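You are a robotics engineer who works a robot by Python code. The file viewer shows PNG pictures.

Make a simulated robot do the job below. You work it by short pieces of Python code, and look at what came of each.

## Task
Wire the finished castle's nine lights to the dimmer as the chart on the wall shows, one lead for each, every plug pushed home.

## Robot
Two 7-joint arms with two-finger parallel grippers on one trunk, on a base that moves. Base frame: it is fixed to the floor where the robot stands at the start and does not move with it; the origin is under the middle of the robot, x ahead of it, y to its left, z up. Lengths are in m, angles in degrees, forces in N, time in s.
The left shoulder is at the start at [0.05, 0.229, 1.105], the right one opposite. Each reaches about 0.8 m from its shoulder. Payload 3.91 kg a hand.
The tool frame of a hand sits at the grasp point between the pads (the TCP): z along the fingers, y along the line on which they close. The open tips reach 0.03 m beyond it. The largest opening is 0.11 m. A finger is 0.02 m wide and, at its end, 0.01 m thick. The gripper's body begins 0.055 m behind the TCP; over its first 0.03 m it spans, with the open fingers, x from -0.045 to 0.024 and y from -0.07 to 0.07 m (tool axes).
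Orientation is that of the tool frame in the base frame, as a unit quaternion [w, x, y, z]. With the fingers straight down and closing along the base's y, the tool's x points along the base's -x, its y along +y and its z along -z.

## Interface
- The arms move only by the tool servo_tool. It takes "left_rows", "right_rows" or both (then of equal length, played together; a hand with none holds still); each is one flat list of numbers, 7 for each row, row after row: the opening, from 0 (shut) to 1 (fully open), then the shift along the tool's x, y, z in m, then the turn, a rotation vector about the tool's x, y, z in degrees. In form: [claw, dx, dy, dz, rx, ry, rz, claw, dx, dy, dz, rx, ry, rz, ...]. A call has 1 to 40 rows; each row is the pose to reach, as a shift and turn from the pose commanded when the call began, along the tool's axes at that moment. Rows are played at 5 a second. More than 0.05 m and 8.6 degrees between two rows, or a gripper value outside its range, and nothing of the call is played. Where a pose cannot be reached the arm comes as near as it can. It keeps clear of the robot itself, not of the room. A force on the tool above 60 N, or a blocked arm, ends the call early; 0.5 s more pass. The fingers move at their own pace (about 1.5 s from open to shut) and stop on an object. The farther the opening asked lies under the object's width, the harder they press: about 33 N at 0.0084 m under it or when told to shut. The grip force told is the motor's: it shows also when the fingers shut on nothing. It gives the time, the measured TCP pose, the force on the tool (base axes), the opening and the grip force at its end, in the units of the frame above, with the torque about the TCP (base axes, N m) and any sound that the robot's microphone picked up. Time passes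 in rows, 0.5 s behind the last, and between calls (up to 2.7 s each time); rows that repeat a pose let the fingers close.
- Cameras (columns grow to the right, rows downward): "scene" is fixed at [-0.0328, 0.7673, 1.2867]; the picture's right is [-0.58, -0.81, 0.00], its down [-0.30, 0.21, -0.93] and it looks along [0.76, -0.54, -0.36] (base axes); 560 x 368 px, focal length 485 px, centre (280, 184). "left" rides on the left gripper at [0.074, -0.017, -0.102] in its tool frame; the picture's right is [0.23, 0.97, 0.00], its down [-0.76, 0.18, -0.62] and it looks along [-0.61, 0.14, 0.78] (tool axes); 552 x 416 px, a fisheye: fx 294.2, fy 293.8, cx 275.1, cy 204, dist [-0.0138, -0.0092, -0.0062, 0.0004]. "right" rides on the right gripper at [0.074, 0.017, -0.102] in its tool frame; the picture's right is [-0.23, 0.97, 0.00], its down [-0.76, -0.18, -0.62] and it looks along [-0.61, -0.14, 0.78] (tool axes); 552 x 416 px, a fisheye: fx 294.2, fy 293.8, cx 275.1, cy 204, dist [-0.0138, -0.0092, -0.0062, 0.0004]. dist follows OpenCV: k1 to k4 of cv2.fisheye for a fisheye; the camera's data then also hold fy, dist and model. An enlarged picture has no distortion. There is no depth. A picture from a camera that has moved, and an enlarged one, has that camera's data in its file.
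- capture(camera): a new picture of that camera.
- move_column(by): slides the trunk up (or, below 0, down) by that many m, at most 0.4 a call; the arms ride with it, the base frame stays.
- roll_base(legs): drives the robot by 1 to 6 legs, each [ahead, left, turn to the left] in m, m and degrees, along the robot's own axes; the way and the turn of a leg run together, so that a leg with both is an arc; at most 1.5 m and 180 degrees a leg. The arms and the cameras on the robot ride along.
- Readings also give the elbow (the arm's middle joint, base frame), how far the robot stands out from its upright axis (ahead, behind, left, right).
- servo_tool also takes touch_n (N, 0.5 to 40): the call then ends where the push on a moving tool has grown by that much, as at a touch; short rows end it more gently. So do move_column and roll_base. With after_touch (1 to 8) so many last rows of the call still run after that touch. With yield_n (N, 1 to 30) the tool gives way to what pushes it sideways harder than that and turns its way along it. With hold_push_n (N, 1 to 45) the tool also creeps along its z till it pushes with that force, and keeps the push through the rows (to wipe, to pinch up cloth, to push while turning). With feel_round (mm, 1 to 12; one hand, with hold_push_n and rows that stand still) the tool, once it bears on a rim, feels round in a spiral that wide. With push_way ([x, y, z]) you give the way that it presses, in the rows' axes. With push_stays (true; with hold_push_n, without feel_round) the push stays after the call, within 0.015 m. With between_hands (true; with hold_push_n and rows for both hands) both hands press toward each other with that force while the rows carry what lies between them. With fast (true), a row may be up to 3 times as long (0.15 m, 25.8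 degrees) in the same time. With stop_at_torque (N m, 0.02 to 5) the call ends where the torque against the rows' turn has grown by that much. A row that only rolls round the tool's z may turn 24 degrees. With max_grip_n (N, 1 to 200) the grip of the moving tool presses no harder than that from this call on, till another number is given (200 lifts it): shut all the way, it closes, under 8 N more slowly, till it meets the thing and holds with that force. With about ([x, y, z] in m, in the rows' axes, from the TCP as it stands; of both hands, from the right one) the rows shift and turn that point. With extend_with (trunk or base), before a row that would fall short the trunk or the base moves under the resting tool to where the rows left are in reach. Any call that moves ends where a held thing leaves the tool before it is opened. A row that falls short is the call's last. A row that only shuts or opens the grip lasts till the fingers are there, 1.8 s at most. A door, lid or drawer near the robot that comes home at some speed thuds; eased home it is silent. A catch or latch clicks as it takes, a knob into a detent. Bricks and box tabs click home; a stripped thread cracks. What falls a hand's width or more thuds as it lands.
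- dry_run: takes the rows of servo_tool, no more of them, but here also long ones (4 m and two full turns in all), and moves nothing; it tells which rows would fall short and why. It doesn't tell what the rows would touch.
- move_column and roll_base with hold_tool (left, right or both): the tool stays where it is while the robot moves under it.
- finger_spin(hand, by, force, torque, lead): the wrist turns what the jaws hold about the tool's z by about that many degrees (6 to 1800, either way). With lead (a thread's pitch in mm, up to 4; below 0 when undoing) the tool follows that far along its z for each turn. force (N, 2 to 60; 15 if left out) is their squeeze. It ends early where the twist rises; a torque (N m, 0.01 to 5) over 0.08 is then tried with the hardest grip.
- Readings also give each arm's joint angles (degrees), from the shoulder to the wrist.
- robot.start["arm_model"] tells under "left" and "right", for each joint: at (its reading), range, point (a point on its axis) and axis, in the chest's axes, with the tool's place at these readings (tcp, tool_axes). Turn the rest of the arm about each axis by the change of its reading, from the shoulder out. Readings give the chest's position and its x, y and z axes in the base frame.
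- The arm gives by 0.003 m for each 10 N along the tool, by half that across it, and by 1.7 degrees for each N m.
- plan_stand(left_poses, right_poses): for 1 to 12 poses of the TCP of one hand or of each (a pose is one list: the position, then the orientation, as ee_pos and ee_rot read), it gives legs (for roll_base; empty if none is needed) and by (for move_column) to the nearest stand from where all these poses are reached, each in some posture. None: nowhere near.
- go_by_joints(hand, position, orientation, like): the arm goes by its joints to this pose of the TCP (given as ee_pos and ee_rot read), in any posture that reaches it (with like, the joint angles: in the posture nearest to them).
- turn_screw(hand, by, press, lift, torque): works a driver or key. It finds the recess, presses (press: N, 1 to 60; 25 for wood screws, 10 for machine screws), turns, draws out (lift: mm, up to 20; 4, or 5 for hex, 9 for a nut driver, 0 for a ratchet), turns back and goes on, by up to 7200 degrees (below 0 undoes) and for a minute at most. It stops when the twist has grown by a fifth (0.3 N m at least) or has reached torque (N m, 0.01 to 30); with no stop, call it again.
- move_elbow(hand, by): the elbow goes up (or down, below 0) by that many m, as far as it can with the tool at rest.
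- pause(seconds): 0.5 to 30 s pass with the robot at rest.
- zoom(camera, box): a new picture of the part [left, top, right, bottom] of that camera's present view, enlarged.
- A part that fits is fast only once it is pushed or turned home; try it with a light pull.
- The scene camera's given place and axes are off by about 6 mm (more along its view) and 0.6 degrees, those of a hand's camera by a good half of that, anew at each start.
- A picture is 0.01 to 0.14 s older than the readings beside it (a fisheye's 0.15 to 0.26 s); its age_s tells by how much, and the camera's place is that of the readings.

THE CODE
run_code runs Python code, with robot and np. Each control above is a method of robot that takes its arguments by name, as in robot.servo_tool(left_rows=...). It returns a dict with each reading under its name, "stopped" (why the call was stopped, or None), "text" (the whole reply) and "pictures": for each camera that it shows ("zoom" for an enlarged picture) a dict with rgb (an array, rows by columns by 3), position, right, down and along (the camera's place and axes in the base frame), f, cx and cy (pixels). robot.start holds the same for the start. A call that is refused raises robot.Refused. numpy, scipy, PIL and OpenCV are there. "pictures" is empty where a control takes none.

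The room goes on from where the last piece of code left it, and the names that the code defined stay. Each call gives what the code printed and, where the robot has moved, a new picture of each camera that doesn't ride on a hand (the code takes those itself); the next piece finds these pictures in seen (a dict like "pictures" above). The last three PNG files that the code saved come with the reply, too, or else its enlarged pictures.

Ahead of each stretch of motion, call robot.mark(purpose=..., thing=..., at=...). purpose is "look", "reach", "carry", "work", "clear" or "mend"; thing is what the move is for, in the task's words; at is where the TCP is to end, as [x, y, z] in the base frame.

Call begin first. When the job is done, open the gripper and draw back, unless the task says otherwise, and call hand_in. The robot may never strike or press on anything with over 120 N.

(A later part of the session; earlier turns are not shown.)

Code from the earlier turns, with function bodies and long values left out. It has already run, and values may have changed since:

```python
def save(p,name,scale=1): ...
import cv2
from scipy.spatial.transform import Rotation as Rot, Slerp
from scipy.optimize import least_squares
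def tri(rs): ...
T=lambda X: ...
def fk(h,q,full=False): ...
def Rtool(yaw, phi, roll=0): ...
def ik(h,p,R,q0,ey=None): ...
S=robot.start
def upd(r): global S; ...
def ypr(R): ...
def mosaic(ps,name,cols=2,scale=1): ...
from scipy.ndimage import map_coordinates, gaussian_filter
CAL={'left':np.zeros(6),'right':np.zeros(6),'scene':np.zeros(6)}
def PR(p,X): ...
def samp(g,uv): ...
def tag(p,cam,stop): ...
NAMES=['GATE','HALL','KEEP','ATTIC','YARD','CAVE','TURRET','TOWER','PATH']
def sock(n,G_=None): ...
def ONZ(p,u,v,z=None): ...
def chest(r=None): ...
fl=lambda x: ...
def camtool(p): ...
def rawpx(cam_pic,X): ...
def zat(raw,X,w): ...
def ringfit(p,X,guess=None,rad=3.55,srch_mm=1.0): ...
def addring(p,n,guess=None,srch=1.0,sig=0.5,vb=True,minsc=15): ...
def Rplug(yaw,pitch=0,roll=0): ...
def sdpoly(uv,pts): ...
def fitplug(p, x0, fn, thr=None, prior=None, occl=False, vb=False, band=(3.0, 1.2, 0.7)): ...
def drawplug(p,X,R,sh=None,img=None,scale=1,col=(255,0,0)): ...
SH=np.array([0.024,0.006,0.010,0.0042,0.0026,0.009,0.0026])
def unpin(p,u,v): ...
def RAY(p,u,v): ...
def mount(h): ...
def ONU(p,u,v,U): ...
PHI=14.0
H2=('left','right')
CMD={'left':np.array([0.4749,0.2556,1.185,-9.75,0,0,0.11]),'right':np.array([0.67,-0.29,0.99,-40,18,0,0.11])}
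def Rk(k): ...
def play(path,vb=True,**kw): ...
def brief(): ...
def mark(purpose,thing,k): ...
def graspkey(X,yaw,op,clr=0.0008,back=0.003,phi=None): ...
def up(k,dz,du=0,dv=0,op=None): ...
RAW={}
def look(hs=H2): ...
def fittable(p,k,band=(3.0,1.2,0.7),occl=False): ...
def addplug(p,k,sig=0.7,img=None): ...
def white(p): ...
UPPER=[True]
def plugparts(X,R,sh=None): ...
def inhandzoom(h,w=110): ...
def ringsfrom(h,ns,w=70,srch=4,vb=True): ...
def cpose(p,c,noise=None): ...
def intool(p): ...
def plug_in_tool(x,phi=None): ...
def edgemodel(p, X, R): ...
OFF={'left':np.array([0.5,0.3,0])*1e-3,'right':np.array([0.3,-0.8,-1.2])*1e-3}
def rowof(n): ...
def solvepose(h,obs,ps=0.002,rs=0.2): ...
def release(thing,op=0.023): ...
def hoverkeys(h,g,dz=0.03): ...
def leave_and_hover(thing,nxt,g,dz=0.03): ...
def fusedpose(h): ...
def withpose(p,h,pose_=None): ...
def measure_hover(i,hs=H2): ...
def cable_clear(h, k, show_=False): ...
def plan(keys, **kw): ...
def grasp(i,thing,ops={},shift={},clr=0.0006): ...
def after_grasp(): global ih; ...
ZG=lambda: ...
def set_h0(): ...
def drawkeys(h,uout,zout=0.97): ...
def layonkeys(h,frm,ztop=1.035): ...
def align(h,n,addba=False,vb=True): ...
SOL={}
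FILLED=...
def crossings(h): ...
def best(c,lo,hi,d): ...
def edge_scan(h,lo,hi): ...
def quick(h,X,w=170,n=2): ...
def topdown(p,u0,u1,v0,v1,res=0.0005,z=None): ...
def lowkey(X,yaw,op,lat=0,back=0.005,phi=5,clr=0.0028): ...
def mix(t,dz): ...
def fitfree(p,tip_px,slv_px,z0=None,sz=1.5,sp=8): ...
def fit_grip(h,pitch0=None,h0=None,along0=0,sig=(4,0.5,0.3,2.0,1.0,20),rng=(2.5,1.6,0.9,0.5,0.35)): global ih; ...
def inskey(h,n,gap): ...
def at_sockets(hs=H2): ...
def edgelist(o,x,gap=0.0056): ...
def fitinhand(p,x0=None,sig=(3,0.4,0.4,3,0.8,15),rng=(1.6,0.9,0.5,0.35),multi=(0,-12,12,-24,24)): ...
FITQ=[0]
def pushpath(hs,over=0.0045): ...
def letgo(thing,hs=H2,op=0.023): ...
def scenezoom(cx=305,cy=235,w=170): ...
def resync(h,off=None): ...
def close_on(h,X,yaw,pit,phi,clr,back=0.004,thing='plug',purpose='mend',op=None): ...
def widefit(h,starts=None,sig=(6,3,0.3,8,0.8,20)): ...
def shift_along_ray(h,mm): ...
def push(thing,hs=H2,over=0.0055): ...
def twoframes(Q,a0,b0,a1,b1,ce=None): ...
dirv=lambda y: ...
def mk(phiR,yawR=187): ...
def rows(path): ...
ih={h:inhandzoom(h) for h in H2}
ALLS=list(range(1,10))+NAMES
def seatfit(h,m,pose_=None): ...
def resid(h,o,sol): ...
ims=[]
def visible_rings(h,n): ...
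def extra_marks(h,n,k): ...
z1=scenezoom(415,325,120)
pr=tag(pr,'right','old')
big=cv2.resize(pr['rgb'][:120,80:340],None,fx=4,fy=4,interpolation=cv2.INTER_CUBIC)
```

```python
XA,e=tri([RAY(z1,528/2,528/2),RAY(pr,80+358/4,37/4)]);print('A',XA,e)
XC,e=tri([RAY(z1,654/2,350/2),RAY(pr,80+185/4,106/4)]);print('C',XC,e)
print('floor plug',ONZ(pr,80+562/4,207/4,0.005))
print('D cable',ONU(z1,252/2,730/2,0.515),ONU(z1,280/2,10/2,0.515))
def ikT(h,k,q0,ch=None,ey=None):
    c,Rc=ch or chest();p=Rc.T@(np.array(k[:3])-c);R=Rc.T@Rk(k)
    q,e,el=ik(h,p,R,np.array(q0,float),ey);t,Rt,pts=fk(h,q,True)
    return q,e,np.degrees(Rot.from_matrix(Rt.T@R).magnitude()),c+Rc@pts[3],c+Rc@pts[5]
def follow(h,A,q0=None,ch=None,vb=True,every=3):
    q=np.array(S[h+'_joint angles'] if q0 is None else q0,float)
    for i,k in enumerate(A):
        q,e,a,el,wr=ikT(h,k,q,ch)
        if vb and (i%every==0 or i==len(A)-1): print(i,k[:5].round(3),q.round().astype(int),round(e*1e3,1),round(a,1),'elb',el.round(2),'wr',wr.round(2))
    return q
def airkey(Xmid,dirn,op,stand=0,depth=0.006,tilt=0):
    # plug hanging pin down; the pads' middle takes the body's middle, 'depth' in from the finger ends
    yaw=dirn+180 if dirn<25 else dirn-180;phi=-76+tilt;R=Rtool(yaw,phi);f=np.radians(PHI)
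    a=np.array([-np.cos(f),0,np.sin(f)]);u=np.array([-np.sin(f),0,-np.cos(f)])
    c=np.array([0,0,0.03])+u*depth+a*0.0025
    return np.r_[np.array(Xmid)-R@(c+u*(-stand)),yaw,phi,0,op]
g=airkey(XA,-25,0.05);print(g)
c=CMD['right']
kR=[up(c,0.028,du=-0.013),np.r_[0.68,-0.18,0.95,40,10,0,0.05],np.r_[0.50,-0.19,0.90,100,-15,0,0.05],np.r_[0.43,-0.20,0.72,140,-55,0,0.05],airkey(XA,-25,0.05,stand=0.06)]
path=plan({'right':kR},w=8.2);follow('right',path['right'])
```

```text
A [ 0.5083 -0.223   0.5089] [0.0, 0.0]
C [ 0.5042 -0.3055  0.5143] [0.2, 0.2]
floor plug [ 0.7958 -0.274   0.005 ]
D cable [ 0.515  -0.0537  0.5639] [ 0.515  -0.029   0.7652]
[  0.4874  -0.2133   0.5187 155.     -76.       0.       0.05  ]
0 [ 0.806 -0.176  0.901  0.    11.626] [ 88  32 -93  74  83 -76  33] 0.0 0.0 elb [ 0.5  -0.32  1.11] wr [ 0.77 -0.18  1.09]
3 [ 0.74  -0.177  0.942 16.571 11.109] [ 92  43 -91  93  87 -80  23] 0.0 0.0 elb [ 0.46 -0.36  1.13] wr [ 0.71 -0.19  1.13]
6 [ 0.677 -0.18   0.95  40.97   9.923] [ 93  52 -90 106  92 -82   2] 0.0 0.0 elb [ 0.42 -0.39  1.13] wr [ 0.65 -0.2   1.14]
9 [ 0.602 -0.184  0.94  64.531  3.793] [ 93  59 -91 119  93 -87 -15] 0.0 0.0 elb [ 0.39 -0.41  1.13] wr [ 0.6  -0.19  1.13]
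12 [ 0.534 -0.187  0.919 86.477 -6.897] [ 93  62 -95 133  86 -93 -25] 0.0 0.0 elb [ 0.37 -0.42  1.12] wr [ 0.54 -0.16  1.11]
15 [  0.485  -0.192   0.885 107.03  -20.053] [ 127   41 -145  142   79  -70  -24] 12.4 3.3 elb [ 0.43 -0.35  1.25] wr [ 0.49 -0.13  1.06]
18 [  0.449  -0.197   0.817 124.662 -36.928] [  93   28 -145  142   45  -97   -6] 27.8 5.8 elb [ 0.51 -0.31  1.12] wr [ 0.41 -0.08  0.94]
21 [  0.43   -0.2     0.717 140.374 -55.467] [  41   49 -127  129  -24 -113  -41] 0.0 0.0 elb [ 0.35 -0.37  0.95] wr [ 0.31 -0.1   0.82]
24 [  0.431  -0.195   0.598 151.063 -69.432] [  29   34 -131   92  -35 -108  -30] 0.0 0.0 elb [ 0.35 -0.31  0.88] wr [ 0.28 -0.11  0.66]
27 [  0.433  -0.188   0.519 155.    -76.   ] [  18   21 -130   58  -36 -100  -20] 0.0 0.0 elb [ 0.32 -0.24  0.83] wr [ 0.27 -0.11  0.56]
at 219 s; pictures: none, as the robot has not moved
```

```python
OBS={'top':([0.53,-0.506,0.785],[1.2,0.29,0.8202]),'apron':([0.55,-0.49,0.72],[1.2,0.275,0.79]),'legL':([0.535,0.235,0],[0.59,0.29,0.8]),'legR':([0.535,-0.50,0],[0.59,-0.445,0.8]),
     'wall':([-2,-1.5,0],[2,-0.535,3]),'oven':([0.67,0.40,0],[1.3,1.0,1.035]),'boxes':([0.826,-0.45,0.82],[0.95,0.22,0.888]),'castle':([0.863,-0.45,0.82],[1.1,-0.15,1.05])}
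def handpts(h,op):
    s=-1 if h=='left' else 1;P=[]
    for y in (-1,1):
        for z in (0.024,0,-0.03): P.append([0,y*(op/2+0.007),z,0.009])
        for x in (-0.035,0.014): P.append([x,y*0.06,-0.067,0.013])
    P+=[[-0.035,0,-0.067,0.013],[0.074,s*0.017,-0.108,0.03],[0.04,0,-0.11,0.035],[0,0,-0.125,0.055],[0,0,-0.19,0.07]]
    return np.array(P)
def clearance(h,k,el,wr,skip=()):
    P=handpts(h,k[6] if len(k)>6 else 0.05);W=np.c_[k[:3]+P[:,:3]@Rk(k).T,P[:,3]]
    W=np.vstack([W]+[np.r_[el+(wr-el)*t,0.07 if t==0 else 0.055] for t in (0,0.25,0.5,0.75)])
    best_=(9,None,None)
    for n,(lo,hi) in OBS.items():
        if n in skip: continue
        lo,hi=np.array(lo),np.array(hi);q=np.maximum(lo-W[:,:3],W[:,:3]-hi)
        d=np.linalg.norm(np.maximum(q,0),axis=1)+np.minimum(q.max(1),0)-W[:,3];j=d.argmin()
        if d[j]<best_[0]: best_=(d[j],n,j)
    return best_
def follow(h,A,q0=None,ch=None,vb=True,every=3,skip=()):
    q=np.array(S[h+'_joint angles'] if q0 is None else q0,float);worst=(9,)
    for i,k in enumerate(A):
        q,e,a,el,wr=ikT(h,k,q,ch);cl=clearance(h,k,el,wr,skip)
        if cl[0]<worst[0]: worst=(round(cl[0],3),cl[1],int(cl[2]),i)
        if vb and (i%every==0 or i==len(A)-1): print(i,k[:5].round(3),q.round().astype(int),round(e*1e3,1),round(a,1),'elb',el.round(2),'wr',wr.round(2),'clear',round(cl[0],3),cl[1],cl[2])
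    print('worst',worst);return q
kR=[up(c,0.028,du=-0.013,op=0.023),np.r_[0.68,-0.21,0.95,35,10,0,0.05],np.r_[0.51,-0.28,0.90,90,-12,0,0.05],np.r_[0.44,-0.28,0.78,122,-38,0,0.05],np.r_[0.42,-0.24,0.64,142,-58,0,0.05],airkey(XA,-25,0.05,stand=0.07)]
sv={h:CMD[h].copy() for h in H2}
CMD['right']=up(c,0,du=-0.005,op=0.023)
path=plan({'right':kR},w=8.2);follow('right',path['right'],every=2)
CMD.update({h:sv[h].copy() for h in H2})
print(robot.dry_run(**rows(path))['text'])
```

```text
0 [ 0.803 -0.176  0.901  0.    11.626] [ 88  32 -93  75  83 -76  34] 0.0 0.0 elb [ 0.5  -0.32  1.11] wr [ 0.76 -0.18  1.09] clear 0.009 boxes 0
2 [ 0.76  -0.184  0.937  8.849 11.322] [ 92  41 -91  87  86 -80  29] 0.0 0.0 elb [ 0.47 -0.35  1.12] wr [ 0.72 -0.19  1.12] clear 0.052 boxes 0
4 [ 0.711 -0.2    0.948 24.984 10.621] [ 92  50 -90  98  89 -81  14] 0.0 0.0 elb [ 0.43 -0.39  1.13] wr [ 0.68 -0.21  1.13] clear 0.079 wall 15
6 [ 0.66  -0.218  0.949 41.058  9.183] [ 93  59 -90 107  93 -83  -2] 0.0 0.0 elb [ 0.39 -0.41  1.12] wr [ 0.64 -0.24  1.14] clear 0.056 wall 15
8 [ 0.61  -0.242  0.941 56.539  4.655] [ 93  66 -91 114  93 -87 -18] 0.0 0.0 elb [ 0.35 -0.42  1.12] wr [ 0.6  -0.25  1.13] clear 0.041 wall 15
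10 [ 0.563 -0.264  0.926 71.296 -1.891] [ 92  73 -93 122  89 -91 -32] 0.0 0.0 elb [ 0.32 -0.43  1.12] wr [ 0.56 -0.26  1.12] clear 0.032 wall 15
12 [ 0.522 -0.279  0.907 85.55  -9.483] [ 91  78 -96 131  81 -93 -42] 0.0 0.0 elb [ 0.29 -0.44  1.12] wr [ 0.52 -0.25  1.09] clear 0.028 wall 15
14 [  0.487  -0.28    0.878  99.2   -18.086] [  86   81 -101  140   65  -93  -48] 0.0 0.0 elb [ 0.28 -0.44  1.11] wr [ 0.48 -0.22  1.06] clear 0.026 wall 15
16 [  0.458  -0.28    0.831 111.592 -28.435] [ 108   71 -145  142   45  -85  -40] 15.1 2.9 elb [ 0.32 -0.43  1.14] wr [ 0.45 -0.2   0.99] clear 0.029 top 0
18 [  0.438  -0.28    0.772 123.488 -39.359] [  81   67 -145  142    8  -92  -34] 3.3 0.3 elb [ 0.34 -0.43  1.08] wr [ 0.37 -0.18  0.92] clear 0.038 wall 15
20 [  0.424  -0.261   0.699 134.566 -49.907] [  59   53 -145  128  -12 -102  -25] 0.0 0.0 elb [ 0.38 -0.39  1.  ] wr [ 0.32 -0.16  0.82] clear 0.073 wall 15
22 [  0.42   -0.234   0.625 143.784 -60.165] [  44   37 -145  106  -19 -107  -20] 0.0 0.0 elb [ 0.39 -0.33  0.92] wr [ 0.29 -0.14  0.72] clear 0.103 top 15
24 [  0.421  -0.202   0.553 151.722 -70.786] [  30   23 -144   78  -23 -108  -17] 0.0 0.0 elb [ 0.37 -0.26  0.86] wr [ 0.26 -0.12  0.62] clear 0.095 top 15
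26 [  0.424  -0.184   0.519 155.    -76.   ] [  22   16 -143   58  -24 -104  -14] 0.0 0.0 elb [ 0.34 -0.22  0.83] wr [ 0.26 -0.11  0.56] clear 0.117 top 15
worst (np.float64(0.009), 'boxes', 0, 0)
right hand would fall short: row 17, 18, 19, 20, 24, 25, 26, 27 (row 17: joint 4 at its end (1 is at the shoulder); short by 0.029 m and 8.0 degrees; no clear posture reaches the last pose from here; it does with the base 0.071 m ahead and 0.071 to the left; it does with the tool turned by [7.0, -1.0, 29.0] degrees about the base axes; with extend_with the robot looks for a place from which the rows are in reach)
at 221 s; pictures: scene
```

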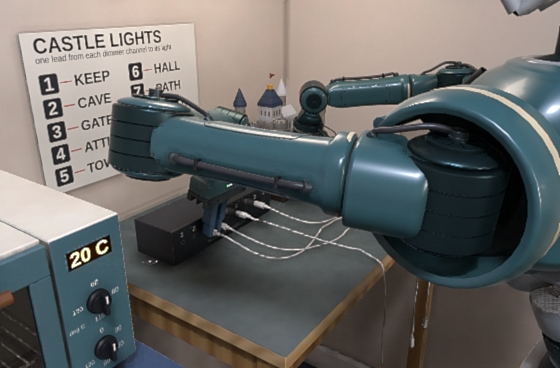

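```python
def trypath(h,keys,start=None,w=8.2,vb=False,v=0.045):
    sv=CMD[h].copy()
    if start is not None: CMD[h]=start.copy()
    path=plan({h:keys},w=w,v=v);CMD[h]=sv
    follow(h,path[h],vb=vb,every=2)
    print(len(path[h]),robot.dry_run(**rows(path))['text'][:330]);return path
st=up(c,0,du=-0.005,op=0.023)
for vv,y1,y2,dirn in ((-0.38,120,150,5),(-0.36,140,170,5)):
    kR=[up(c,0.028,du=-0.013,op=0.023),np.r_[0.68,-0.23,0.95,40,10,0,0.05],np.r_[0.52,vv+0.02,0.91,y1-25,-10,0,0.05],np.r_[0.44,vv,0.80,y1+10,-33,0,0.05],np.r_[0.42,-0.32,0.65,y2+5,-52,0,0.05],airkey(XA,dirn,0.05,stand=0.07)]
    path=trypath('right',kR,st,vb=True)
```

```text
0 [ 0.802 -0.176  0.903  0.    11.626] [ 89  32 -93  75  83 -77  34] 0.0 0.0 elb [ 0.5  -0.32  1.11] wr [ 0.76 -0.18  1.09] clear 0.01 boxes 0
2 [ 0.76  -0.188  0.937  9.848 11.336] [ 92  41 -91  87  86 -80  27] 0.0 0.0 elb [ 0.47 -0.36  1.12] wr [ 0.72 -0.19  1.12] clear 0.052 boxes 0
4 [ 0.718 -0.209  0.947 25.961 10.743] [ 92  50 -90  96  90 -81  10] 0.0 0.0 elb [ 0.43 -0.39  1.13] wr [ 0.69 -0.22  1.13] clear 0.079 wall 15
6 [ 0.674 -0.234  0.95  42.057  9.817] [ 92  59 -89 103  93 -83  -8] 0.0 0.0 elb [ 0.39 -0.41  1.12] wr [ 0.65 -0.26  1.14] clear 0.056 wall 15
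8 [ 0.627 -0.272  0.945 57.772  6.331] [ 92  67 -90 108  95 -86 -27] 0.0 0.0 elb [ 0.35 -0.43  1.12] wr [ 0.62 -0.29  1.13] clear 0.039 wall 15
10 [ 0.582 -0.315  0.934 72.819  0.558] [ 92  75 -91 112  91 -90 -46] 0.0 0.0 elb [ 0.31 -0.44  1.12] wr [ 0.58 -0.32  1.12] clear 0.029 wall 15
12 [ 0.54  -0.349  0.919 87.418 -6.284] [ 91  83 -93 119  84 -91 -62] 0.0 0.0 elb [ 0.26 -0.44  1.12] wr [ 0.54 -0.33  1.11] clear 0.026 wall 15
14 [  0.502  -0.366   0.898 101.773 -13.618] [ 88  92 -96 127  73 -88 -75] 0.0 0.0 elb [ 0.22 -0.44  1.11] wr [ 0.49 -0.32  1.08] clear 0.029 wall 15
16 [  0.467  -0.375   0.859 115.291 -22.398] [  82  100 -103  136   53  -77  -82] 0.0 0.0 elb [ 0.17 -0.43  1.12] wr [ 0.44 -0.31  1.03] clear 0.025 top 0
18 [  0.442  -0.38    0.807 128.366 -31.834] [  74  104 -115  138   23  -62  -79] 0.0 0.0 elb [ 0.15 -0.42  1.12] wr [ 0.38 -0.3   0.97] clear 0.045 wall 15
20 [  0.428  -0.362   0.736 141.288 -41.345] [  65   93 -132  130  -17  -58  -56] 0.0 0.0 elb [ 0.2  -0.43  1.1 ] wr [ 0.33 -0.28  0.88] clear 0.032 wall 15
22 [  0.42   -0.324   0.658 153.509 -50.838] [  48   71 -136  114  -41  -73  -35] 0.0 0.0 elb [ 0.29 -0.43  1.03] wr [ 0.29 -0.26  0.78] clear 0.04 wall 15
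24 [  0.417  -0.289   0.596 166.186 -60.801] [  35   54 -136   94  -54  -83  -26] 0.0 0.0 elb [ 0.32 -0.38  0.95] wr [ 0.26 -0.25  0.69] clear 0.08 wall 15
26 [  0.416  -0.251   0.542 178.756 -70.901] [  24   39 -137   69  -62  -89  -18] 0.0 0.0 elb [ 0.32 -0.33  0.88] wr [ 0.24 -0.25  0.6 ] clear 0.139 wall 15
28 [  0.416  -0.231   0.519 185.    -76.   ] [  18   31 -137   52  -65  -91  -12] 0.0 0.0 elb [ 0.3  -0.29  0.85] wr [ 0.23 -0.25  0.56] clear 0.158 top 15
worst (np.float64(0.01), 'boxes', 0, 0)
29 every row is in reach
0 [ 0.802 -0.176  0.903  0.    11.626] [ 89  32 -93  75  83 -77  34] 0.0 0.0 elb [ 0.5  -0.32  1.11] wr [ 0.76 -0.18  1.09] clear 0.01 boxes 0
2 [ 0.759 -0.189  0.937  9.912 11.316] [ 92  41 -91  88  86 -80  27] 0.0 0.0 elb [ 0.47 -0.36  1.12] wr [ 0.72 -0.2   1.12] clear 0.054 boxes 0
4 [ 0.715 -0.211  0.947 26.146 10.706] [ 92  51 -90  96  90 -81  10] 0.0 0.0 elb [ 0.43 -0.39  1.13] wr [ 0.68 -0.23  1.13] clear 0.077 wall 15
6 [ 0.674 -0.233  0.95  42.366  9.823] [ 92  59 -89 103  93 -83  -8] 0.0 0.0 elb [ 0.39 -0.41  1.12] wr [ 0.65 -0.26  1.14] clear 0.056 wall 15
8 [ 0.637 -0.259  0.947 58.442  7.537] [ 92  65 -89 107  95 -86 -26] 0.0 0.0 elb [ 0.36 -0.42  1.12] wr [ 0.62 -0.28  1.14] clear 0.043 wall 15
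10 [ 0.604 -0.285  0.941 74.27   3.892] [ 92  71 -90 110  94 -89 -44] 0.0 0.0 elb [ 0.33 -0.43  1.12] wr [ 0.6  -0.3   1.13] clear 0.034 wall 15
12 [ 0.572 -0.31   0.932 89.847 -0.712] [ 92  76 -91 115  90 -91 -61] 0.0 0.0 elb [ 0.3  -0.44  1.12] wr [ 0.57 -0.31  1.12] clear 0.029 wall 15
14 [  0.541  -0.33    0.92  105.172  -6.097] [ 91  83 -93 122  83 -90 -76] 0.0 0.0 elb [ 0.26 -0.44  1.12] wr [ 0.54 -0.31  1.11] clear 0.026 wall 15
16 [  0.508  -0.344   0.903 120.134 -12.401] [ 89  92 -95 130  74 -85 -90] 0.0 0.0 elb [ 0.22 -0.44  1.11] wr [ 0.49 -0.31  1.09] clear 0.029 wall 15
18 [  0.472  -0.354   0.865 133.873 -21.042] [  83  103 -102  139   55  -71 -100] 0.0 0.0 elb [ 0.16 -0.42  1.12] wr [ 0.42 -0.3   1.04] clear 0.028 top 0
20 [  0.444  -0.36    0.813 146.897 -30.752] [  77  109 -117  139   26  -51 -100] 0.0 0.0 elb [ 0.12 -0.41  1.13] wr [ 0.36 -0.31  0.98] clear 0.049 top 0
22 [  0.43   -0.352   0.749 160.393 -39.785] [  86  108 -145  130  -15  -35  -84] 0.0 0.0 elb [ 0.12 -0.41  1.11] wr [ 0.32 -0.31  0.9 ] clear 0.057 wall 15
24 [  0.421  -0.327   0.668 173.005 -49.507] [  58   78 -145  112  -60  -55  -36] 0.0 0.0 elb [ 0.26 -0.43  1.06] wr [ 0.28 -0.31  0.79] clear 0.03 wall 15
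26 [  0.417  -0.287   0.588 180.884 -62.254] [  36   55 -140   88  -68  -78  -23] 0.0 0.0 elb [ 0.32 -0.39  0.95] wr [ 0.25 -0.29  0.68] clear 0.078 wall 15
28 [  0.416  -0.241   0.53  184.624 -73.657] [  20   36 -135   60  -68  -88  -15] 0.0 0.0 elb [ 0.31 -0.31  0.87] wr [ 0.23 -0.26  0.58] clear 0.153 wall 15
29 [  0.416  -0.231   0.519 185.    -76.   ] [  17   32 -134   52  -68  -90  -13] 0.0 0.0 elb [ 0.3  -0.29  0.85] wr [ 0.23 -0.25  0.56] clear 0.164 top 15
worst (np.float64(0.01), 'boxes', 0, 0)
30 every row is in reach
at 226 s; pictures: scene
```

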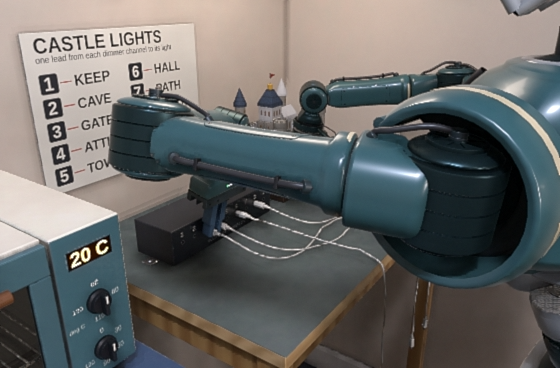

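```python
def letgo(thing,hs=H2,op=0.021,du=-0.005):
    path={h:np.array([up(CMD[h],0,du=du),up(CMD[h],0,du=du,op=op)]) for h in hs}
    mark('clear',thing,path[hs[-1]][-1]);play(path,vb=False)
    print('released',[(S[h+'_opening'],T(S[h+'_ft_force']).round(1).tolist()) for h in hs],[l for l in S['text'].split('\n') if 'heard' in l])
letgo('lead from channel 3 to GATE')
kL=[up(CMD['left'],0.028,du=-0.008),np.r_[0.70,0.19,0.945,-22,PHI,0,0.021]]
kR=[up(CMD['right'],0.028,du=-0.008),np.r_[0.70,-0.25,0.95,35,10,0,0.05]]
mark('clear','lead from channel 3 to GATE',kR[-1])
play(plan({'left':kL,'right':kR},w=8.2))
def baseT():
    x,y,hd=S['robot x, y, heading'];p=T([x,y,0]);return p[0],p[1],hd-20
def leg(du,dv,turn=0):
    hd=np.radians(baseT()[2]);return [float(du*np.cos(hd)+dv*np.sin(hd)),float(-du*np.sin(hd)+dv*np.cos(hd)),float(turn)]
print(baseT(),leg(-0.04,0.08))
mark('reach','hanging plug of the CAVE lead',up(CMD['right'],0,du=-0.04,dv=0.08))
upd(robot.roll_base(legs=[leg(-0.04,0.08)]))
for h in H2: resync(h)
brief();print(baseT(),S['stands out'])
look();mosaic([RAW['left'],RAW['right']],'a.png')
```

```text
released [(0.0206, [0.1, 0.1, 0.3]), (0.0207, [0.6, 0.2, -0.2])] []
l [0.7002 0.1889 0.9447] d [ 0.2 -1.1 -0.3] [0.1 0.2 0.1] op 0.0206 gr 0.0 F [-0.4  0.6  0.4] elb [0.589 0.497 1.168] q [102, 48, -103, 120, -98, 76, -118]
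r [ 0.6989 -0.2485  0.9503] d [-1.1  1.5  0.3] [-0.1  0.3  0.1] op 0.0495 gr 0.0 F [ 0.5 -0.8 -0.4] elb [ 0.402 -0.403  1.125] q [89, 57, -87, 97, 91, -82, -4]
t 229.2 stopped None chest z 1.1263 ["left joints allow a turn about the tool's z of: [50.0, -290.0]", "right joints allow a turn about the tool's z of: [170.0, -160.0]"]
(np.float64(0.2501098396515569), np.float64(0.1044569198735656), -9.5) [-0.052655232530343474, 0.0723009438885514, 0.0]
l [0.6611 0.2672 0.9448] d [0. 0. 0.] [0. 0. 0.] op 0.0206 gr 0.0 F [ 0.   0.1 -0.3] elb [0.555 0.574 1.167] q [102, 47, -103, 120, -98, 76, -118]
r [ 0.6612 -0.1722  0.9499] d [0. 0. 0.] [0. 0. 0.] op 0.0495 gr 0.1 F [ 0.1  0.3 -0.4] elb [ 0.362 -0.328  1.124] q [89, 57, -87, 97, 91, -82, -4]
t 230.8 stopped None chest z 1.1273 []
(np.float64(0.2111412490118054), np.float64(0.18685412215344566), -10.0) [0.551, 0.295, 0.509, 0.54]
l60 cam-cmd [ 1.5 -1.2 -0.1] [-0.04 -0.09 -0.05] read-cam in tool [ 1.8  0.6 -0.5]
r60 cam-cmd [-1.6 -0.5 -0.4] [0.17 0.02 0.12] read-cam in tool [-1.7 -0.5 -0.1]
at 231 s; pictures: scene, a.png
```

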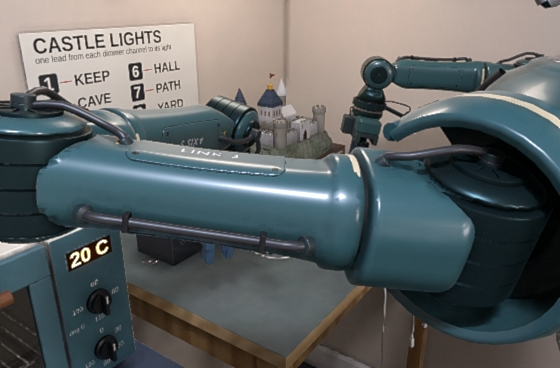

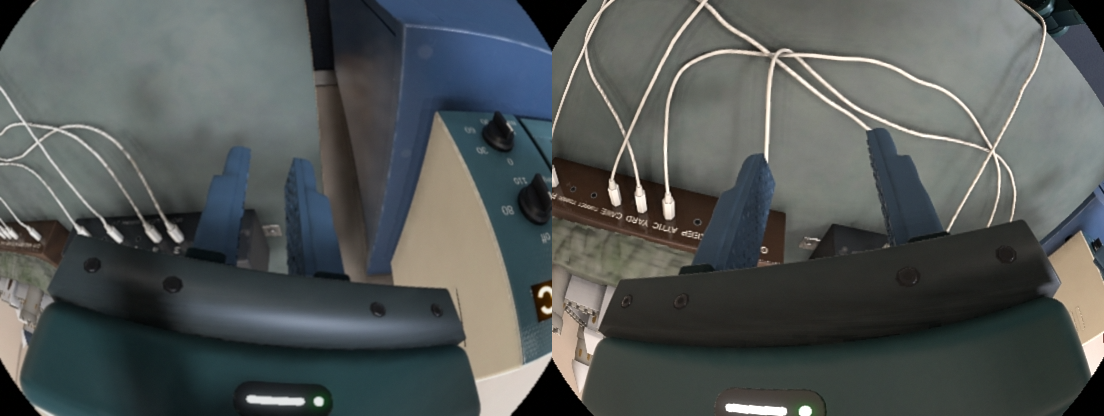

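```python
for dirn in (-30,-15):
    kR=[np.r_[0.53,-0.27,0.92,85,-6,0,0.05],np.r_[0.435,-0.28,0.81,120,-33,0,0.05],np.r_[0.415,-0.245,0.65,145,-56,0,0.05],airkey(XA,dirn,0.05,stand=0.075)]
    path=trypath('right',kR,vb=True)
    p2={'right':np.vstack([path['right'],airkey(XA,dirn,0.05)])};print(robot.dry_run(**rows(p2))['text'][:200])
withpose(RAW['left'],'left')
for z in (0.78,0.80,0.82): print(z,ONZ(RAW['left'],405,24,z),ONZ(RAW['left'],368,272,z),ONZ(RAW['left'],437,112,z))
```

```text
0 [ 0.654 -0.179  0.95  37.401  9.752] [ 89  58 -87  98  91 -82  -8] 0.0 0.0 elb [ 0.36 -0.33  1.13] wr [ 0.63 -0.2   1.14] clear 0.097 top 5
2 [ 0.621 -0.212  0.947 50.421  6.968] [ 89  64 -88 100  93 -85 -24] 0.0 0.0 elb [ 0.33 -0.34  1.13] wr [ 0.61 -0.23  1.14] clear 0.094 top 5
4 [ 0.581 -0.245  0.938 65.668  2.196] [ 89  71 -89 104  91 -89 -42] 0.0 0.0 elb [ 0.29 -0.35  1.13] wr [ 0.58 -0.25  1.13] clear 0.085 top 5
6 [ 0.542 -0.267  0.925 80.45  -3.872] [ 89  77 -91 111  86 -90 -56] 0.0 0.0 elb [ 0.26 -0.36  1.12] wr [ 0.54 -0.25  1.11] clear 0.072 top 0
8 [  0.502  -0.274   0.903  94.426 -11.568] [ 86  83 -94 121  75 -89 -65] 0.0 0.0 elb [ 0.23 -0.36  1.12] wr [ 0.5  -0.24  1.09] clear 0.051 top 0
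10 [  0.463  -0.278   0.864 106.932 -21.508] [  80   89 -100  132   56  -83  -68] 0.0 0.0 elb [ 0.19 -0.36  1.12] wr [ 0.44 -0.21  1.04] clear 0.031 top 0
12 [  0.436  -0.28    0.815 118.92  -32.079] [  71   91 -110  136   27  -75  -65] 0.0 0.0 elb [ 0.18 -0.36  1.12] wr [ 0.39 -0.19  0.98] clear 0.05 top 0
14 [  0.424  -0.273   0.753 131.507 -41.922] [  59   84 -120  131   -4  -71  -53] 0.0 0.0 elb [ 0.21 -0.36  1.09] wr [ 0.34 -0.18  0.89] clear 0.071 top 4
16 [  0.416  -0.252   0.674 143.015 -52.563] [  45   68 -126  115  -30  -78  -37] 0.0 0.0 elb [ 0.26 -0.34  1.03] wr [ 0.3  -0.16  0.79] clear 0.108 apron 0
18 [  0.416  -0.22    0.593 148.107 -64.584] [  31   48 -125   89  -38  -89  -26] 0.0 0.0 elb [ 0.29 -0.28  0.93] wr [ 0.27 -0.13  0.67] clear 0.158 apron 4
20 [  0.422  -0.182   0.531 149.942 -74.131] [  20   29 -122   60  -39  -92  -19] 0.0 0.0 elb [ 0.29 -0.2   0.86] wr [ 0.26 -0.09  0.58] clear 0.178 top 15
21 [  0.423  -0.174   0.519 150.    -76.   ] [  18   25 -122   52  -39  -91  -17] 0.0 0.0 elb [ 0.28 -0.18  0.85] wr [ 0.26 -0.08  0.56] clear 0.181 top 15
worst (np.float64(0.031), 'top', 0, 10)
22 every row is in reach
every row is in reach
0 [ 0.654 -0.179  0.95  37.396  9.753] [ 89  58 -87  98  91 -82  -8] 0.0 0.0 elb [ 0.36 -0.33  1.13] wr [ 0.63 -0.2   1.14] clear 0.097 top 5
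2 [ 0.621 -0.212  0.947 50.397  6.974] [ 89  64 -88 100  93 -85 -24] 0.0 0.0 elb [ 0.33 -0.34  1.13] wr [ 0.61 -0.23  1.14] clear 0.094 top 5
4 [ 0.581 -0.245  0.938 65.622  2.213] [ 89  71 -89 104  91 -89 -42] 0.0 0.0 elb [ 0.29 -0.35  1.13] wr [ 0.58 -0.25  1.13] clear 0.085 top 5
6 [ 0.542 -0.267  0.925 80.382 -3.841] [ 89  77 -91 111  86 -90 -56] 0.0 0.0 elb [ 0.26 -0.36  1.12] wr [ 0.54 -0.25  1.11] clear 0.072 top 0
8 [  0.503  -0.274   0.904  94.345 -11.512] [ 86  83 -94 121  75 -89 -65] 0.0 0.0 elb [ 0.23 -0.36  1.12] wr [ 0.5  -0.24  1.09] clear 0.051 top 0
10 [  0.464  -0.278   0.865 106.838 -21.426] [  80   89 -100  132   56  -83  -68] 0.0 0.0 elb [ 0.19 -0.36  1.12] wr [ 0.44 -0.21  1.04] clear 0.031 top 0
12 [  0.437  -0.28    0.815 118.806 -31.982] [  71   91 -110  136   28  -75  -65] 0.0 0.0 elb [ 0.18 -0.36  1.12] wr [ 0.39 -0.19  0.98] clear 0.05 top 0
14 [  0.423  -0.271   0.749 130.774 -42.536] [  58   83 -120  130   -5  -73  -51] 0.0 0.0 elb [ 0.21 -0.36  1.09] wr [ 0.34 -0.17  0.89] clear 0.071 top 4
16 [  0.416  -0.25    0.668 142.382 -53.486] [  44   66 -126  113  -29  -80  -36] 0.0 0.0 elb [ 0.26 -0.34  1.02] wr [ 0.29 -0.16  0.78] clear 0.111 apron 0
18 [  0.414  -0.227   0.593 153.816 -64.618] [  32   49 -128   88  -43  -86  -25] 0.0 0.0 elb [ 0.29 -0.29  0.94] wr [ 0.26 -0.15  0.67] clear 0.163 apron 0
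20 [  0.414  -0.203   0.531 163.154 -74.085] [  21   33 -129   58  -50  -88  -13] 0.0 0.0 elb [ 0.28 -0.22  0.87] wr [ 0.24 -0.15  0.58] clear 0.186 top 15
21 [  0.414  -0.198   0.519 165.    -76.   ] [  18   29 -129   49  -51  -88  -10] 0.0 0.0 elb [ 0.27 -0.2   0.86] wr [ 0.24 -0.15  0.56] clear 0.19 top 15
worst (np.float64(0.031), 'top', 0, 10)
22 every row is in reach
every row is in reach
0.78 [0.6383 0.3746 0.78  ] [1.1084 0.3749 0.78  ] [0.7329 0.4184 0.78  ]
0.8 [0.632  0.3677 0.8   ] [1.0633 0.368  0.8   ] [0.7188 0.4079 0.8   ]
0.82 [0.6257 0.3608 0.82  ] [1.0182 0.3611 0.82  ] [0.7047 0.3974 0.82  ]
at 235 s; pictures: scene
```

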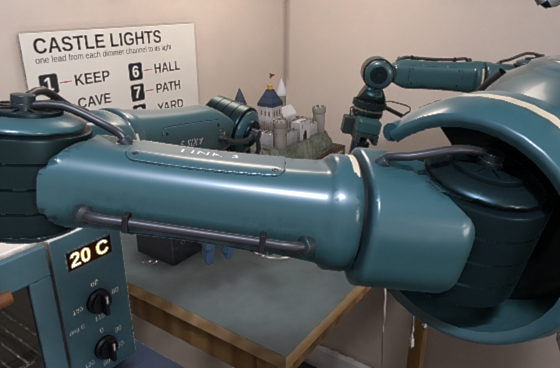

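```python
OBS['cab']=([0.625,0.36,0],[1.3,1.2,0.82])
def downkeys(X,dirn,op=0.05,stand=0.075):
    return [np.r_[0.52,-0.275,0.93,85,-6,0,op],np.r_[0.42,-0.29,0.81,120,-33,0,op],np.r_[0.41,-0.25,0.65,143,-56,0,op],airkey(X,dirn,op,stand=stand)]
h='right';path=plan({h:downkeys(XA,-30)},w=8.2,v=0.045)
mark('reach','hanging plug of the CAVE lead',airkey(XA,-30,0.05))
play(path)
look((h,));withpose(RAW[h],h);OFF[h]=fusedpose(h)[0]-CMD[h][:3]
V1=withpose(zat(RAW[h],XA,110),h);RAWA=RAW[h]
save(RAW[h],'b.png',2);save(V1,'a.png')
```

```text
l [0.661  0.2673 0.9448] d [-0.1  0.   0. ] [-0.  -0.1 -0. ] op 0.0206 gr 0.1 F [-0.1  0.1  0. ] elb [0.555 0.575 1.164] q [102, 47, -103, 120, -98, 76, -118]
r [ 0.4203 -0.1745  0.518 ] d [-3.1 -0.5 -0.7] [ 0.3  0.  -0.1] op 0.0495 gr 0.0 F [-0.1  0.3 -0.5] elb [ 0.276 -0.179  0.846] q [17, 25, -121, 53, -40, -91, -17]
t 240.5 stopped None chest z 1.1268 ["right joints allow a turn about the tool's z of: [170.0, -70.0]"]
r61 cam-cmd [ 0.1 -1.9 -2.4] [0.21 0.07 0.02] read-cam in tool [ 0.8  0.3 -3.7]
at 241 s; pictures: scene, b.png, a.png
```

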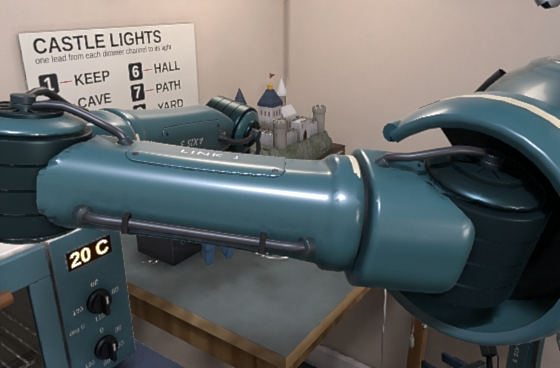

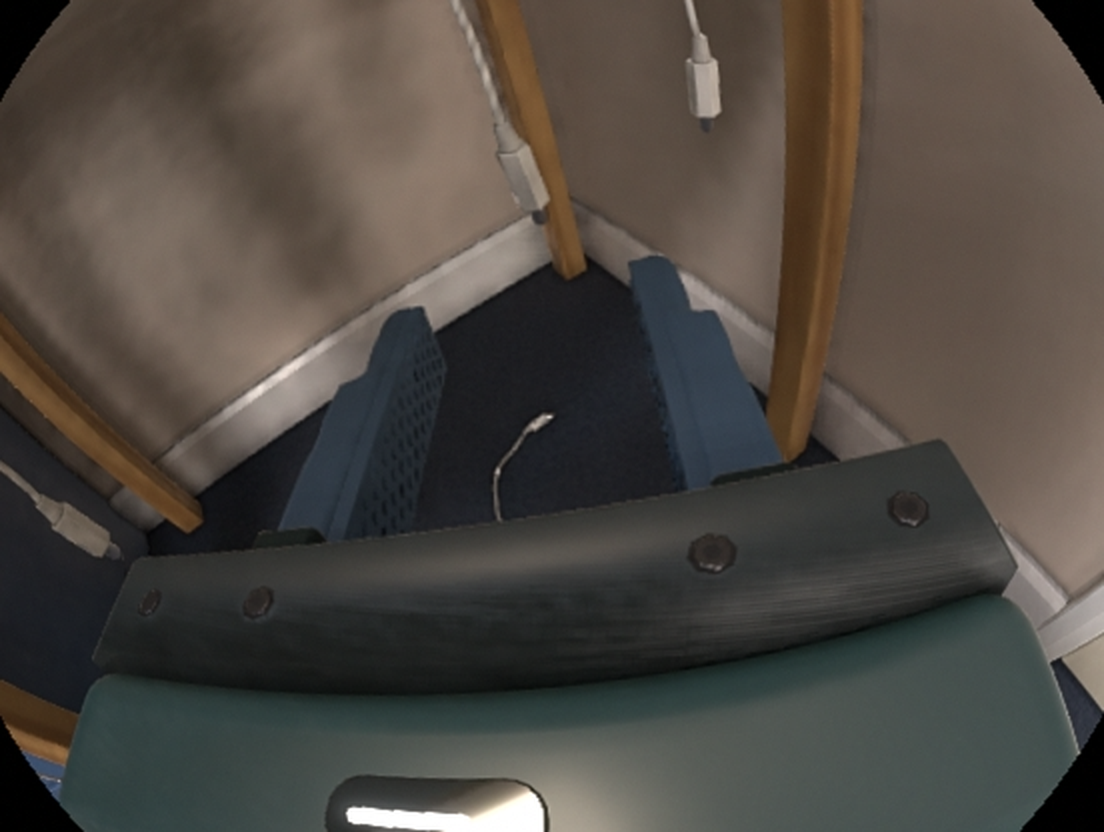

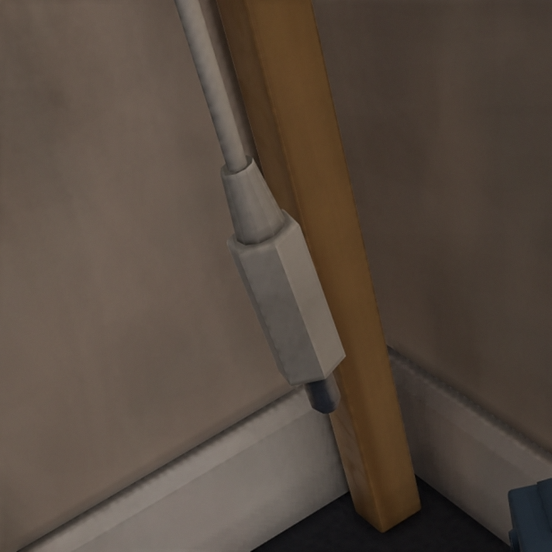

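```python
z2=scenezoom(412,345,60);save(z2,'a.png')
```

```text
at 243 s; pictures: a.png
```

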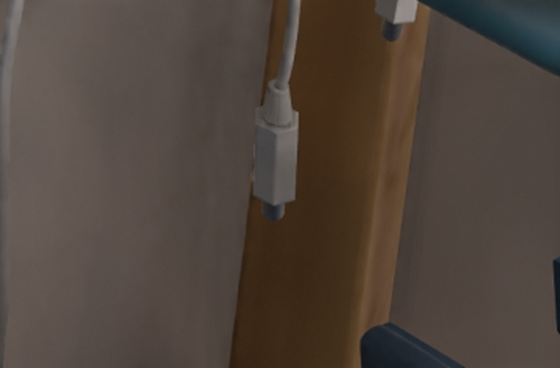

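```python
def gedges(o,X,R,tool=None):
    # visible edges of a plug in its own axes; tool=(p,R,half gap) hides what the fingers cover
    oc=(o-X)@R;E=[]
    hv=lambda k,a:np.array([a,SH[1]*np.cos(k*np.pi/3),SH[1]*np.sin(k*np.pi/3)])
    def seg(A,Bq,n,t0,t1,w):
        for t in np.linspace(t0,t1,n):E.append((A+(Bq-A)*t,Bq-A,w))
    vis=[(oc-(hv(k,-.012)+hv(k+1,-.012))/2)@((hv(k,0)+hv(k+1,0))/2)>0 for k in range(6)]
    rear=oc[0]<-SH[0];front=oc[0]>0
    for k in range(6):
        if vis[k] or front: seg(hv(k,0),hv(k+1,0),6,.15,.85,0.4 if (front and vis[k]) else 1)
        if vis[k] or rear: seg(hv(k,-SH[0]),hv(k+1,-SH[0]),5,.2,.8,0.35 if (rear and vis[k]) else 0.8)
        if vis[k] and vis[k-1]: seg(hv(k,-SH[0]),hv(k,0),8,.1,.9,.5)
        elif vis[k]!=vis[k-1]: seg(hv(k,-SH[0]),hv(k,0),12,.08,.92,1)
    nb=len(E);c1=np.array([-SH[0],0,0]);c2=c1-[SH[2],0,0];ex=np.array([1.,0,0]);n=np.cross(ex,c2-oc);n/=np.linalg.norm(n)
    for s in(1,-1):seg(c1+s*n*SH[3]*.98,c2+s*n*SH[4]*.98,8,.45,.92,1)
    m=np.cross(n,ex);m*=np.sign(m@(c2-oc))*(1 if rear else -1)
    for s in(1,-1):
        for t in np.radians([50,65]):E.append((c2+SH[4]*(s*n*np.sin(t)+m*np.cos(t)),s*n*np.cos(t)-m*np.sin(t),.7))
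    ns=len(E)
    for s in(1,-1):seg(s*n*SH[6]+[0.001,0,0],s*n*SH[6]+[0.0065,0,0],5,.1,.95,.4)
    out=[]
    for i,(A,t,w) in enumerate(E):
        ts=np.linspace(0.002,0.5,150)[:,None];rp=A+(oc-A)*ts*min(1,0.15/np.linalg.norm(oc-A));rr=np.hypot(rp[:,1],rp[:,2])
        if i<nb:
            s_=(-SH[0]-rp[:,0])/SH[2]
            if ((s_>0.001)&(s_<1)&(rr<SH[3]+(SH[4]-SH[3])*s_+0.0005)).any(): continue
            if ((rp[:,0]>0.0003)&(rp[:,0]<SH[5])&(rr<SH[6]+0.0005)).any(): continue
        elif ((rp[:,0]<0)&(rp[:,0]>-SH[0])&(rr<SH[1]+0.0003)).any(): continue
        if tool is not None:
            w_=(X+rp@R.T-tool[0])@tool[1]
            if ((np.abs(w_[:,0])<0.0105)&(w_[:,2]<0.0305)&(np.abs(w_[:,1])>tool[2]-0.0006)&(np.abs(w_[:,1])<tool[2]+0.014)).any(): continue
        out.append((A,t/np.linalg.norm(t),w))
    return np.array([e[0] for e in out]),np.array([e[1] for e in out]),np.array([e[2] for e in out])
def fitviews(views,X0,R0,sp=(20,20,20),sr=(10,10),rng=(2.5,1.5,0.9,0.5,0.35),rolls=(0,20,40),prior=None,tool=None,vb=True):
    # views: (picture, sigma of its sideways offset in mm, start offset)
    G_=[[gaussian_filter(v[0]['rgb'][...,c].astype(float),1.2) for c in range(3)] for v in views];res_=[]
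    cams=[cpose(v[0],CAL[v[0]['cam']]) for v in views]
    for r0 in rolls:
        x=np.r_[0,0,0,r0,0,0,np.concatenate([v[2] if len(v)>2 else [0,0] for v in views])].astype(float)
        def get(x,i=None):
            R=R0@Rot.from_rotvec(np.radians([0,x[4],x[5]])).as_matrix()@Rot.from_euler('x',x[3],degrees=True).as_matrix()
            X=X0-0.015*R0[:,0]+x[:3]*1e-3+0.015*R[:,0]
            if i is not None: X=X+cams[i][1][:,:2]@x[6+2*i:8+2*i]*1e-3
            return X,R
        for r_ in rng:
            D=[]
            for i,v in enumerate(views):
                q=v[0];X,R=get(x,i);Ap,Tp,w0=gedges(cams[i][0],X,R,tool);A=X+Ap@R.T;uv=PR(q,A);pm=q['f']/np.linalg.norm(X-cams[i][0])*1e-3
                tg=PR(q,A+1e-4*Tp@R.T)-uv;tg/=np.linalg.norm(tg,axis=1)[:,None];nr=np.stack([tg[:,1],-tg[:,0]],1)
                W_=max(r_*pm,2.0);ss=np.arange(-W_,W_,0.25)
                gr=np.sqrt(sum(np.gradient(np.stack([samp(g,uv+nr*s) for s in ss],1),axis=1)**2 for g in G_[i])/3)*4
                j=(gr*np.exp(-0.5*(ss/W_)**2)).argmax(1);gj=gr[np.arange(len(j)),j];ref=np.percentile(gj,60)
                D.append((q,Ap,uv+nr*ss[j][:,None],nr,w0*np.clip(gj/ref,0,1),max(0.15*pm,0.9),w0))
            def dist(x,i):
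                X,R=get(x,i);q,Ap,t,nr,w,sg,_=D[i];return ((PR(q,X+Ap@R.T)-t)*nr).sum(1)/sg
            def res(x):
                o=[]
                for i,v in enumerate(views):
                    d=dist(x,i);o+=[np.sign(d)*np.sqrt(2*np.log1p(d**2/2+1e-12))*D[i][4],x[6+2*i:8+2*i]/max(v[1],1e-3)]
                o+=[x[:3]/np.array(sp),x[4:6]/np.array(sr)]
                if prior: o.append(prior(*get(x)))
                return np.concatenate(o)
            x=least_squares(res,x,max_nfev=15).x
        sc_=np.mean([(D[i][4]*np.exp(-dist(x,i)**2)).sum()/D[i][6].sum() for i in range(len(views))]);res_.append((sc_,x.copy(),D))
    sc_,x,D=max(res_,key=lambda a:a[0]);UPPER[0]=False;ims=[]
    for i,v in enumerate(views):
        img=drawplug(v[0],*get(x,i))
        for t in D[i][2]: cv2.circle(img,tuple(np.round(t).astype(int).tolist()),1,(0,255,0),-1)
        ims.append(img)
    UPPER[0]=True;X,R=get(x);FITQ[0]=sc_
    if vb: print('score',round(sc_,2),'shoulder',X,'axis',R[:,0].round(3),'offs',x[6:].round(1))
    return X,R,ims
def Rfrom(a):
    a=np.array(a,float);a/=np.linalg.norm(a);t=np.array([0,0,1.]) if abs(a[2])<0.8 else np.array([1.,0,0]);l=np.cross(t,a);l/=np.linalg.norm(l);return np.stack([a,l,np.cross(a,l)],1)
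def seed2(p1,t1,s1,p2,t2,s2):
    a,e1=tri([RAY(p1,*t1),RAY(p2,*t2)]);b,e2=tri([RAY(p1,*s1),RAY(p2,*s2)]);print('len',np.linalg.norm(a-b).round(4),e1,e2)
    R=Rfrom(a-b);X=(a+b)/2+0.0125*R[:,0];return X,R
def onray(p,X,px):
    o,d=RAY(p,*px);return o+d*((X-o)@d)
def offs(p,X,px):
    o,R=cpose(p,CAL[p['cam']]);return ((onray(p,X,px)-X)@R[:,:2])*1e3
def fit2(p1,t1,s1,p2,t2,s2,sg=2.0,**kw):
    X,R=seed2(p1,t1,s1,p2,t2,s2);M=X-0.0125*R[:,0];M1=onray(p1,M,(np.array(t1)+s1)/2);X=X+M1-M
    return fitviews([(p1,0),(p2,sg,offs(p2,M1,(np.array(t2)+s2)/2))],X,R,**kw)
XP,RP,ims=fit2(V1,(326,407),(236,163),z2,(274,216),(278,85),sg=3)
X1,R1,im1=fitviews([(V1,0)],XP,RP)
print((XP-XA)*1e3)
mosaic(ims+im1,'a.png',cols=3)
```

```text
len 0.0421 [0.0, 0.0] [0.2, 0.2]
score 0.68 shoulder [ 0.5102 -0.226   0.4964] axis [-0.04  -0.078 -0.996] offs [-0.  -0.   1.4  0.3]
score 0.65 shoulder [ 0.5109 -0.2263  0.4958] axis [-0.073 -0.065 -0.995] offs [-0. -0.]
[  1.8822  -2.9523 -12.4998]
at 243 s; pictures: a.png
```

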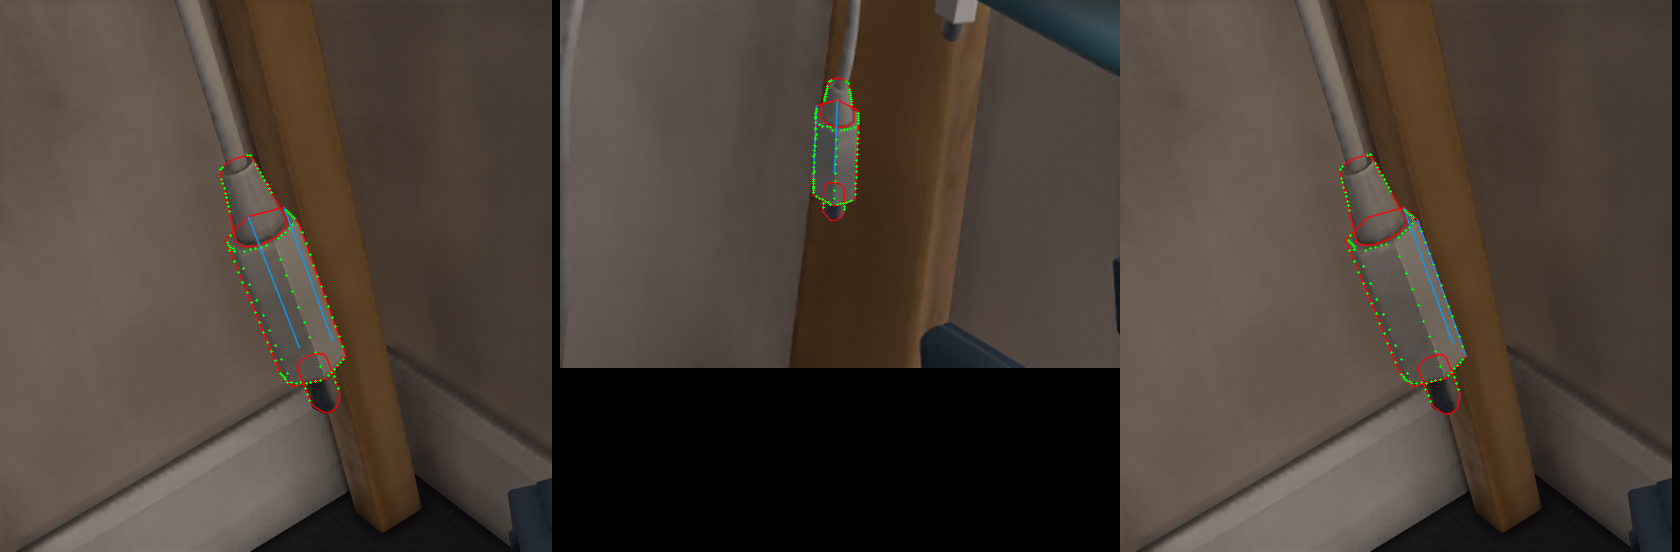

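```python
def plugkey(h,X,a,appr,op,along=1.2,hh=3.0,phi=None):
    # a: pin direction, appr: way the fingers should point (made square to the pin)
    f=np.radians(PHI if phi is None else phi);at=np.array([-np.cos(f),0,np.sin(f)]);ut=np.array([-np.sin(f),0,-np.cos(f)])
    a=np.array(a,float);a/=np.linalg.norm(a);u=-np.array(appr,float);u-=a*(u@a);u/=np.linalg.norm(u)
    R=np.stack([a,np.cross(u,a),u],1)@np.stack([at,np.cross(ut,at),ut],1).T
    sh=np.array([0,0,0.03])+at*(along*1e-3+0.0127)+ut*(0.0022+hh*1e-3)
    e=ypr(R);e[0]+=360*np.round((CMD[h][3]-e[0])/360)
    k=np.r_[np.array(X)-R@sh-OFF[h],e,op];assert np.abs(Rk(k)-R).max()<1e-4
    return k
def dirvec(d): return np.array([np.cos(np.radians(d)),np.sin(np.radians(d)),0])
def inhand2(h,x0,sig=(4,2.5,0.08,8,0.5),vb=True,extra=None):
    # plug in the closed hand, from the hand's own camera (tool axes)
    q=intool(ih[h]);X,R=plug_in_tool(list(x0)+[0])
    def par(X,R):
        f=np.radians(PHI);a=np.array([-np.cos(f),0,np.sin(f)]);u=np.array([-np.sin(f),0,-np.cos(f)]);l=np.cross(u,a)
        c=X-R[:,0]*0.0127-[0,0,0.03];Rl=np.stack([a,l,u],1).T@R;e=Rot.from_matrix(Rl).as_euler('ZYX',degrees=True)
        return np.array([c@a*1e3,c@u*1e3-2.2,c@l*1e3,-e[1],e[0],(e[2]+30)%60-30])
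    X,R,ims=fitviews([(q,0)]+(extra or []),X,R,prior=lambda X,R:(par(X,R)[:5]-x0)/np.array(sig),tool=(np.zeros(3),np.eye(3),0.0056),rolls=(0,15,30,45),vb=False)
    x=par(X,R)
    if vb: print(h,'inhand2',x.round(2),'score',round(FITQ[0],2),'tip',((X+R[:,0]*SH[5])*1e3).round(1))
    return x,X+R[:,0]*SH[5],ims
g=plugkey(h,XP,RP[:,0],dirvec(-30),0.05);print(g,CMD[h],OFF[h])
A=plan({h:[g]},v=0.025,acc=3)[h];A=np.vstack([A,A[-1],up(g,0,op=0)])
mark('reach','hanging plug of the CAVE lead',g)
play({h:A});look((h,));ih[h]=inhandzoom(h)
x,tip,ims=inhand2(h,np.array([1.2,3,0,0,0]))
mosaic([RAW[h],ih[h],ims[0]],'a.png',cols=3)
```

```text
[  0.4919  -0.2112   0.5194 150.     -76.2666   5.0233   0.05  ] [  0.4234  -0.174    0.5187 150.     -76.       0.       0.05  ] [-0.0015 -0.0012 -0.0019]
l [0.661  0.2673 0.9449] d [-0.1  0.   0.1] [0. 0. 0.] op 0.0206 gr 0.1 F [ 0.3 -0.6  0. ] elb [0.555 0.575 1.164] q [102, 47, -103, 120, -98, 76, -118]
r [ 0.4914 -0.2123  0.5199] d [-0.4 -1.1  0.5] [ 0.1 -0.  -0.1] op 0.0106 gr 33.0 F [ 0.  -0.9 -0.1] elb [ 0.306 -0.181  0.857] q [23, 25, -119, 47, -38, -82, -22]
t 245.8 stopped None chest z 1.1268 ["right joints allow a turn about the tool's z of: [200.0, -160.0]"]
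r62 cam-cmd [ 0.2 -0.9  0.4] [ 0.16 -0.04  0.04] read-cam in tool [ 0.   0.5 -0.5]
right inhand2 [ 2.21  5.08 -0.01 -0.28 -0.34  9.28] score 0.72 tip [-24.9  -0.1  28.8]
at 246 s; pictures: scene, a.png
```

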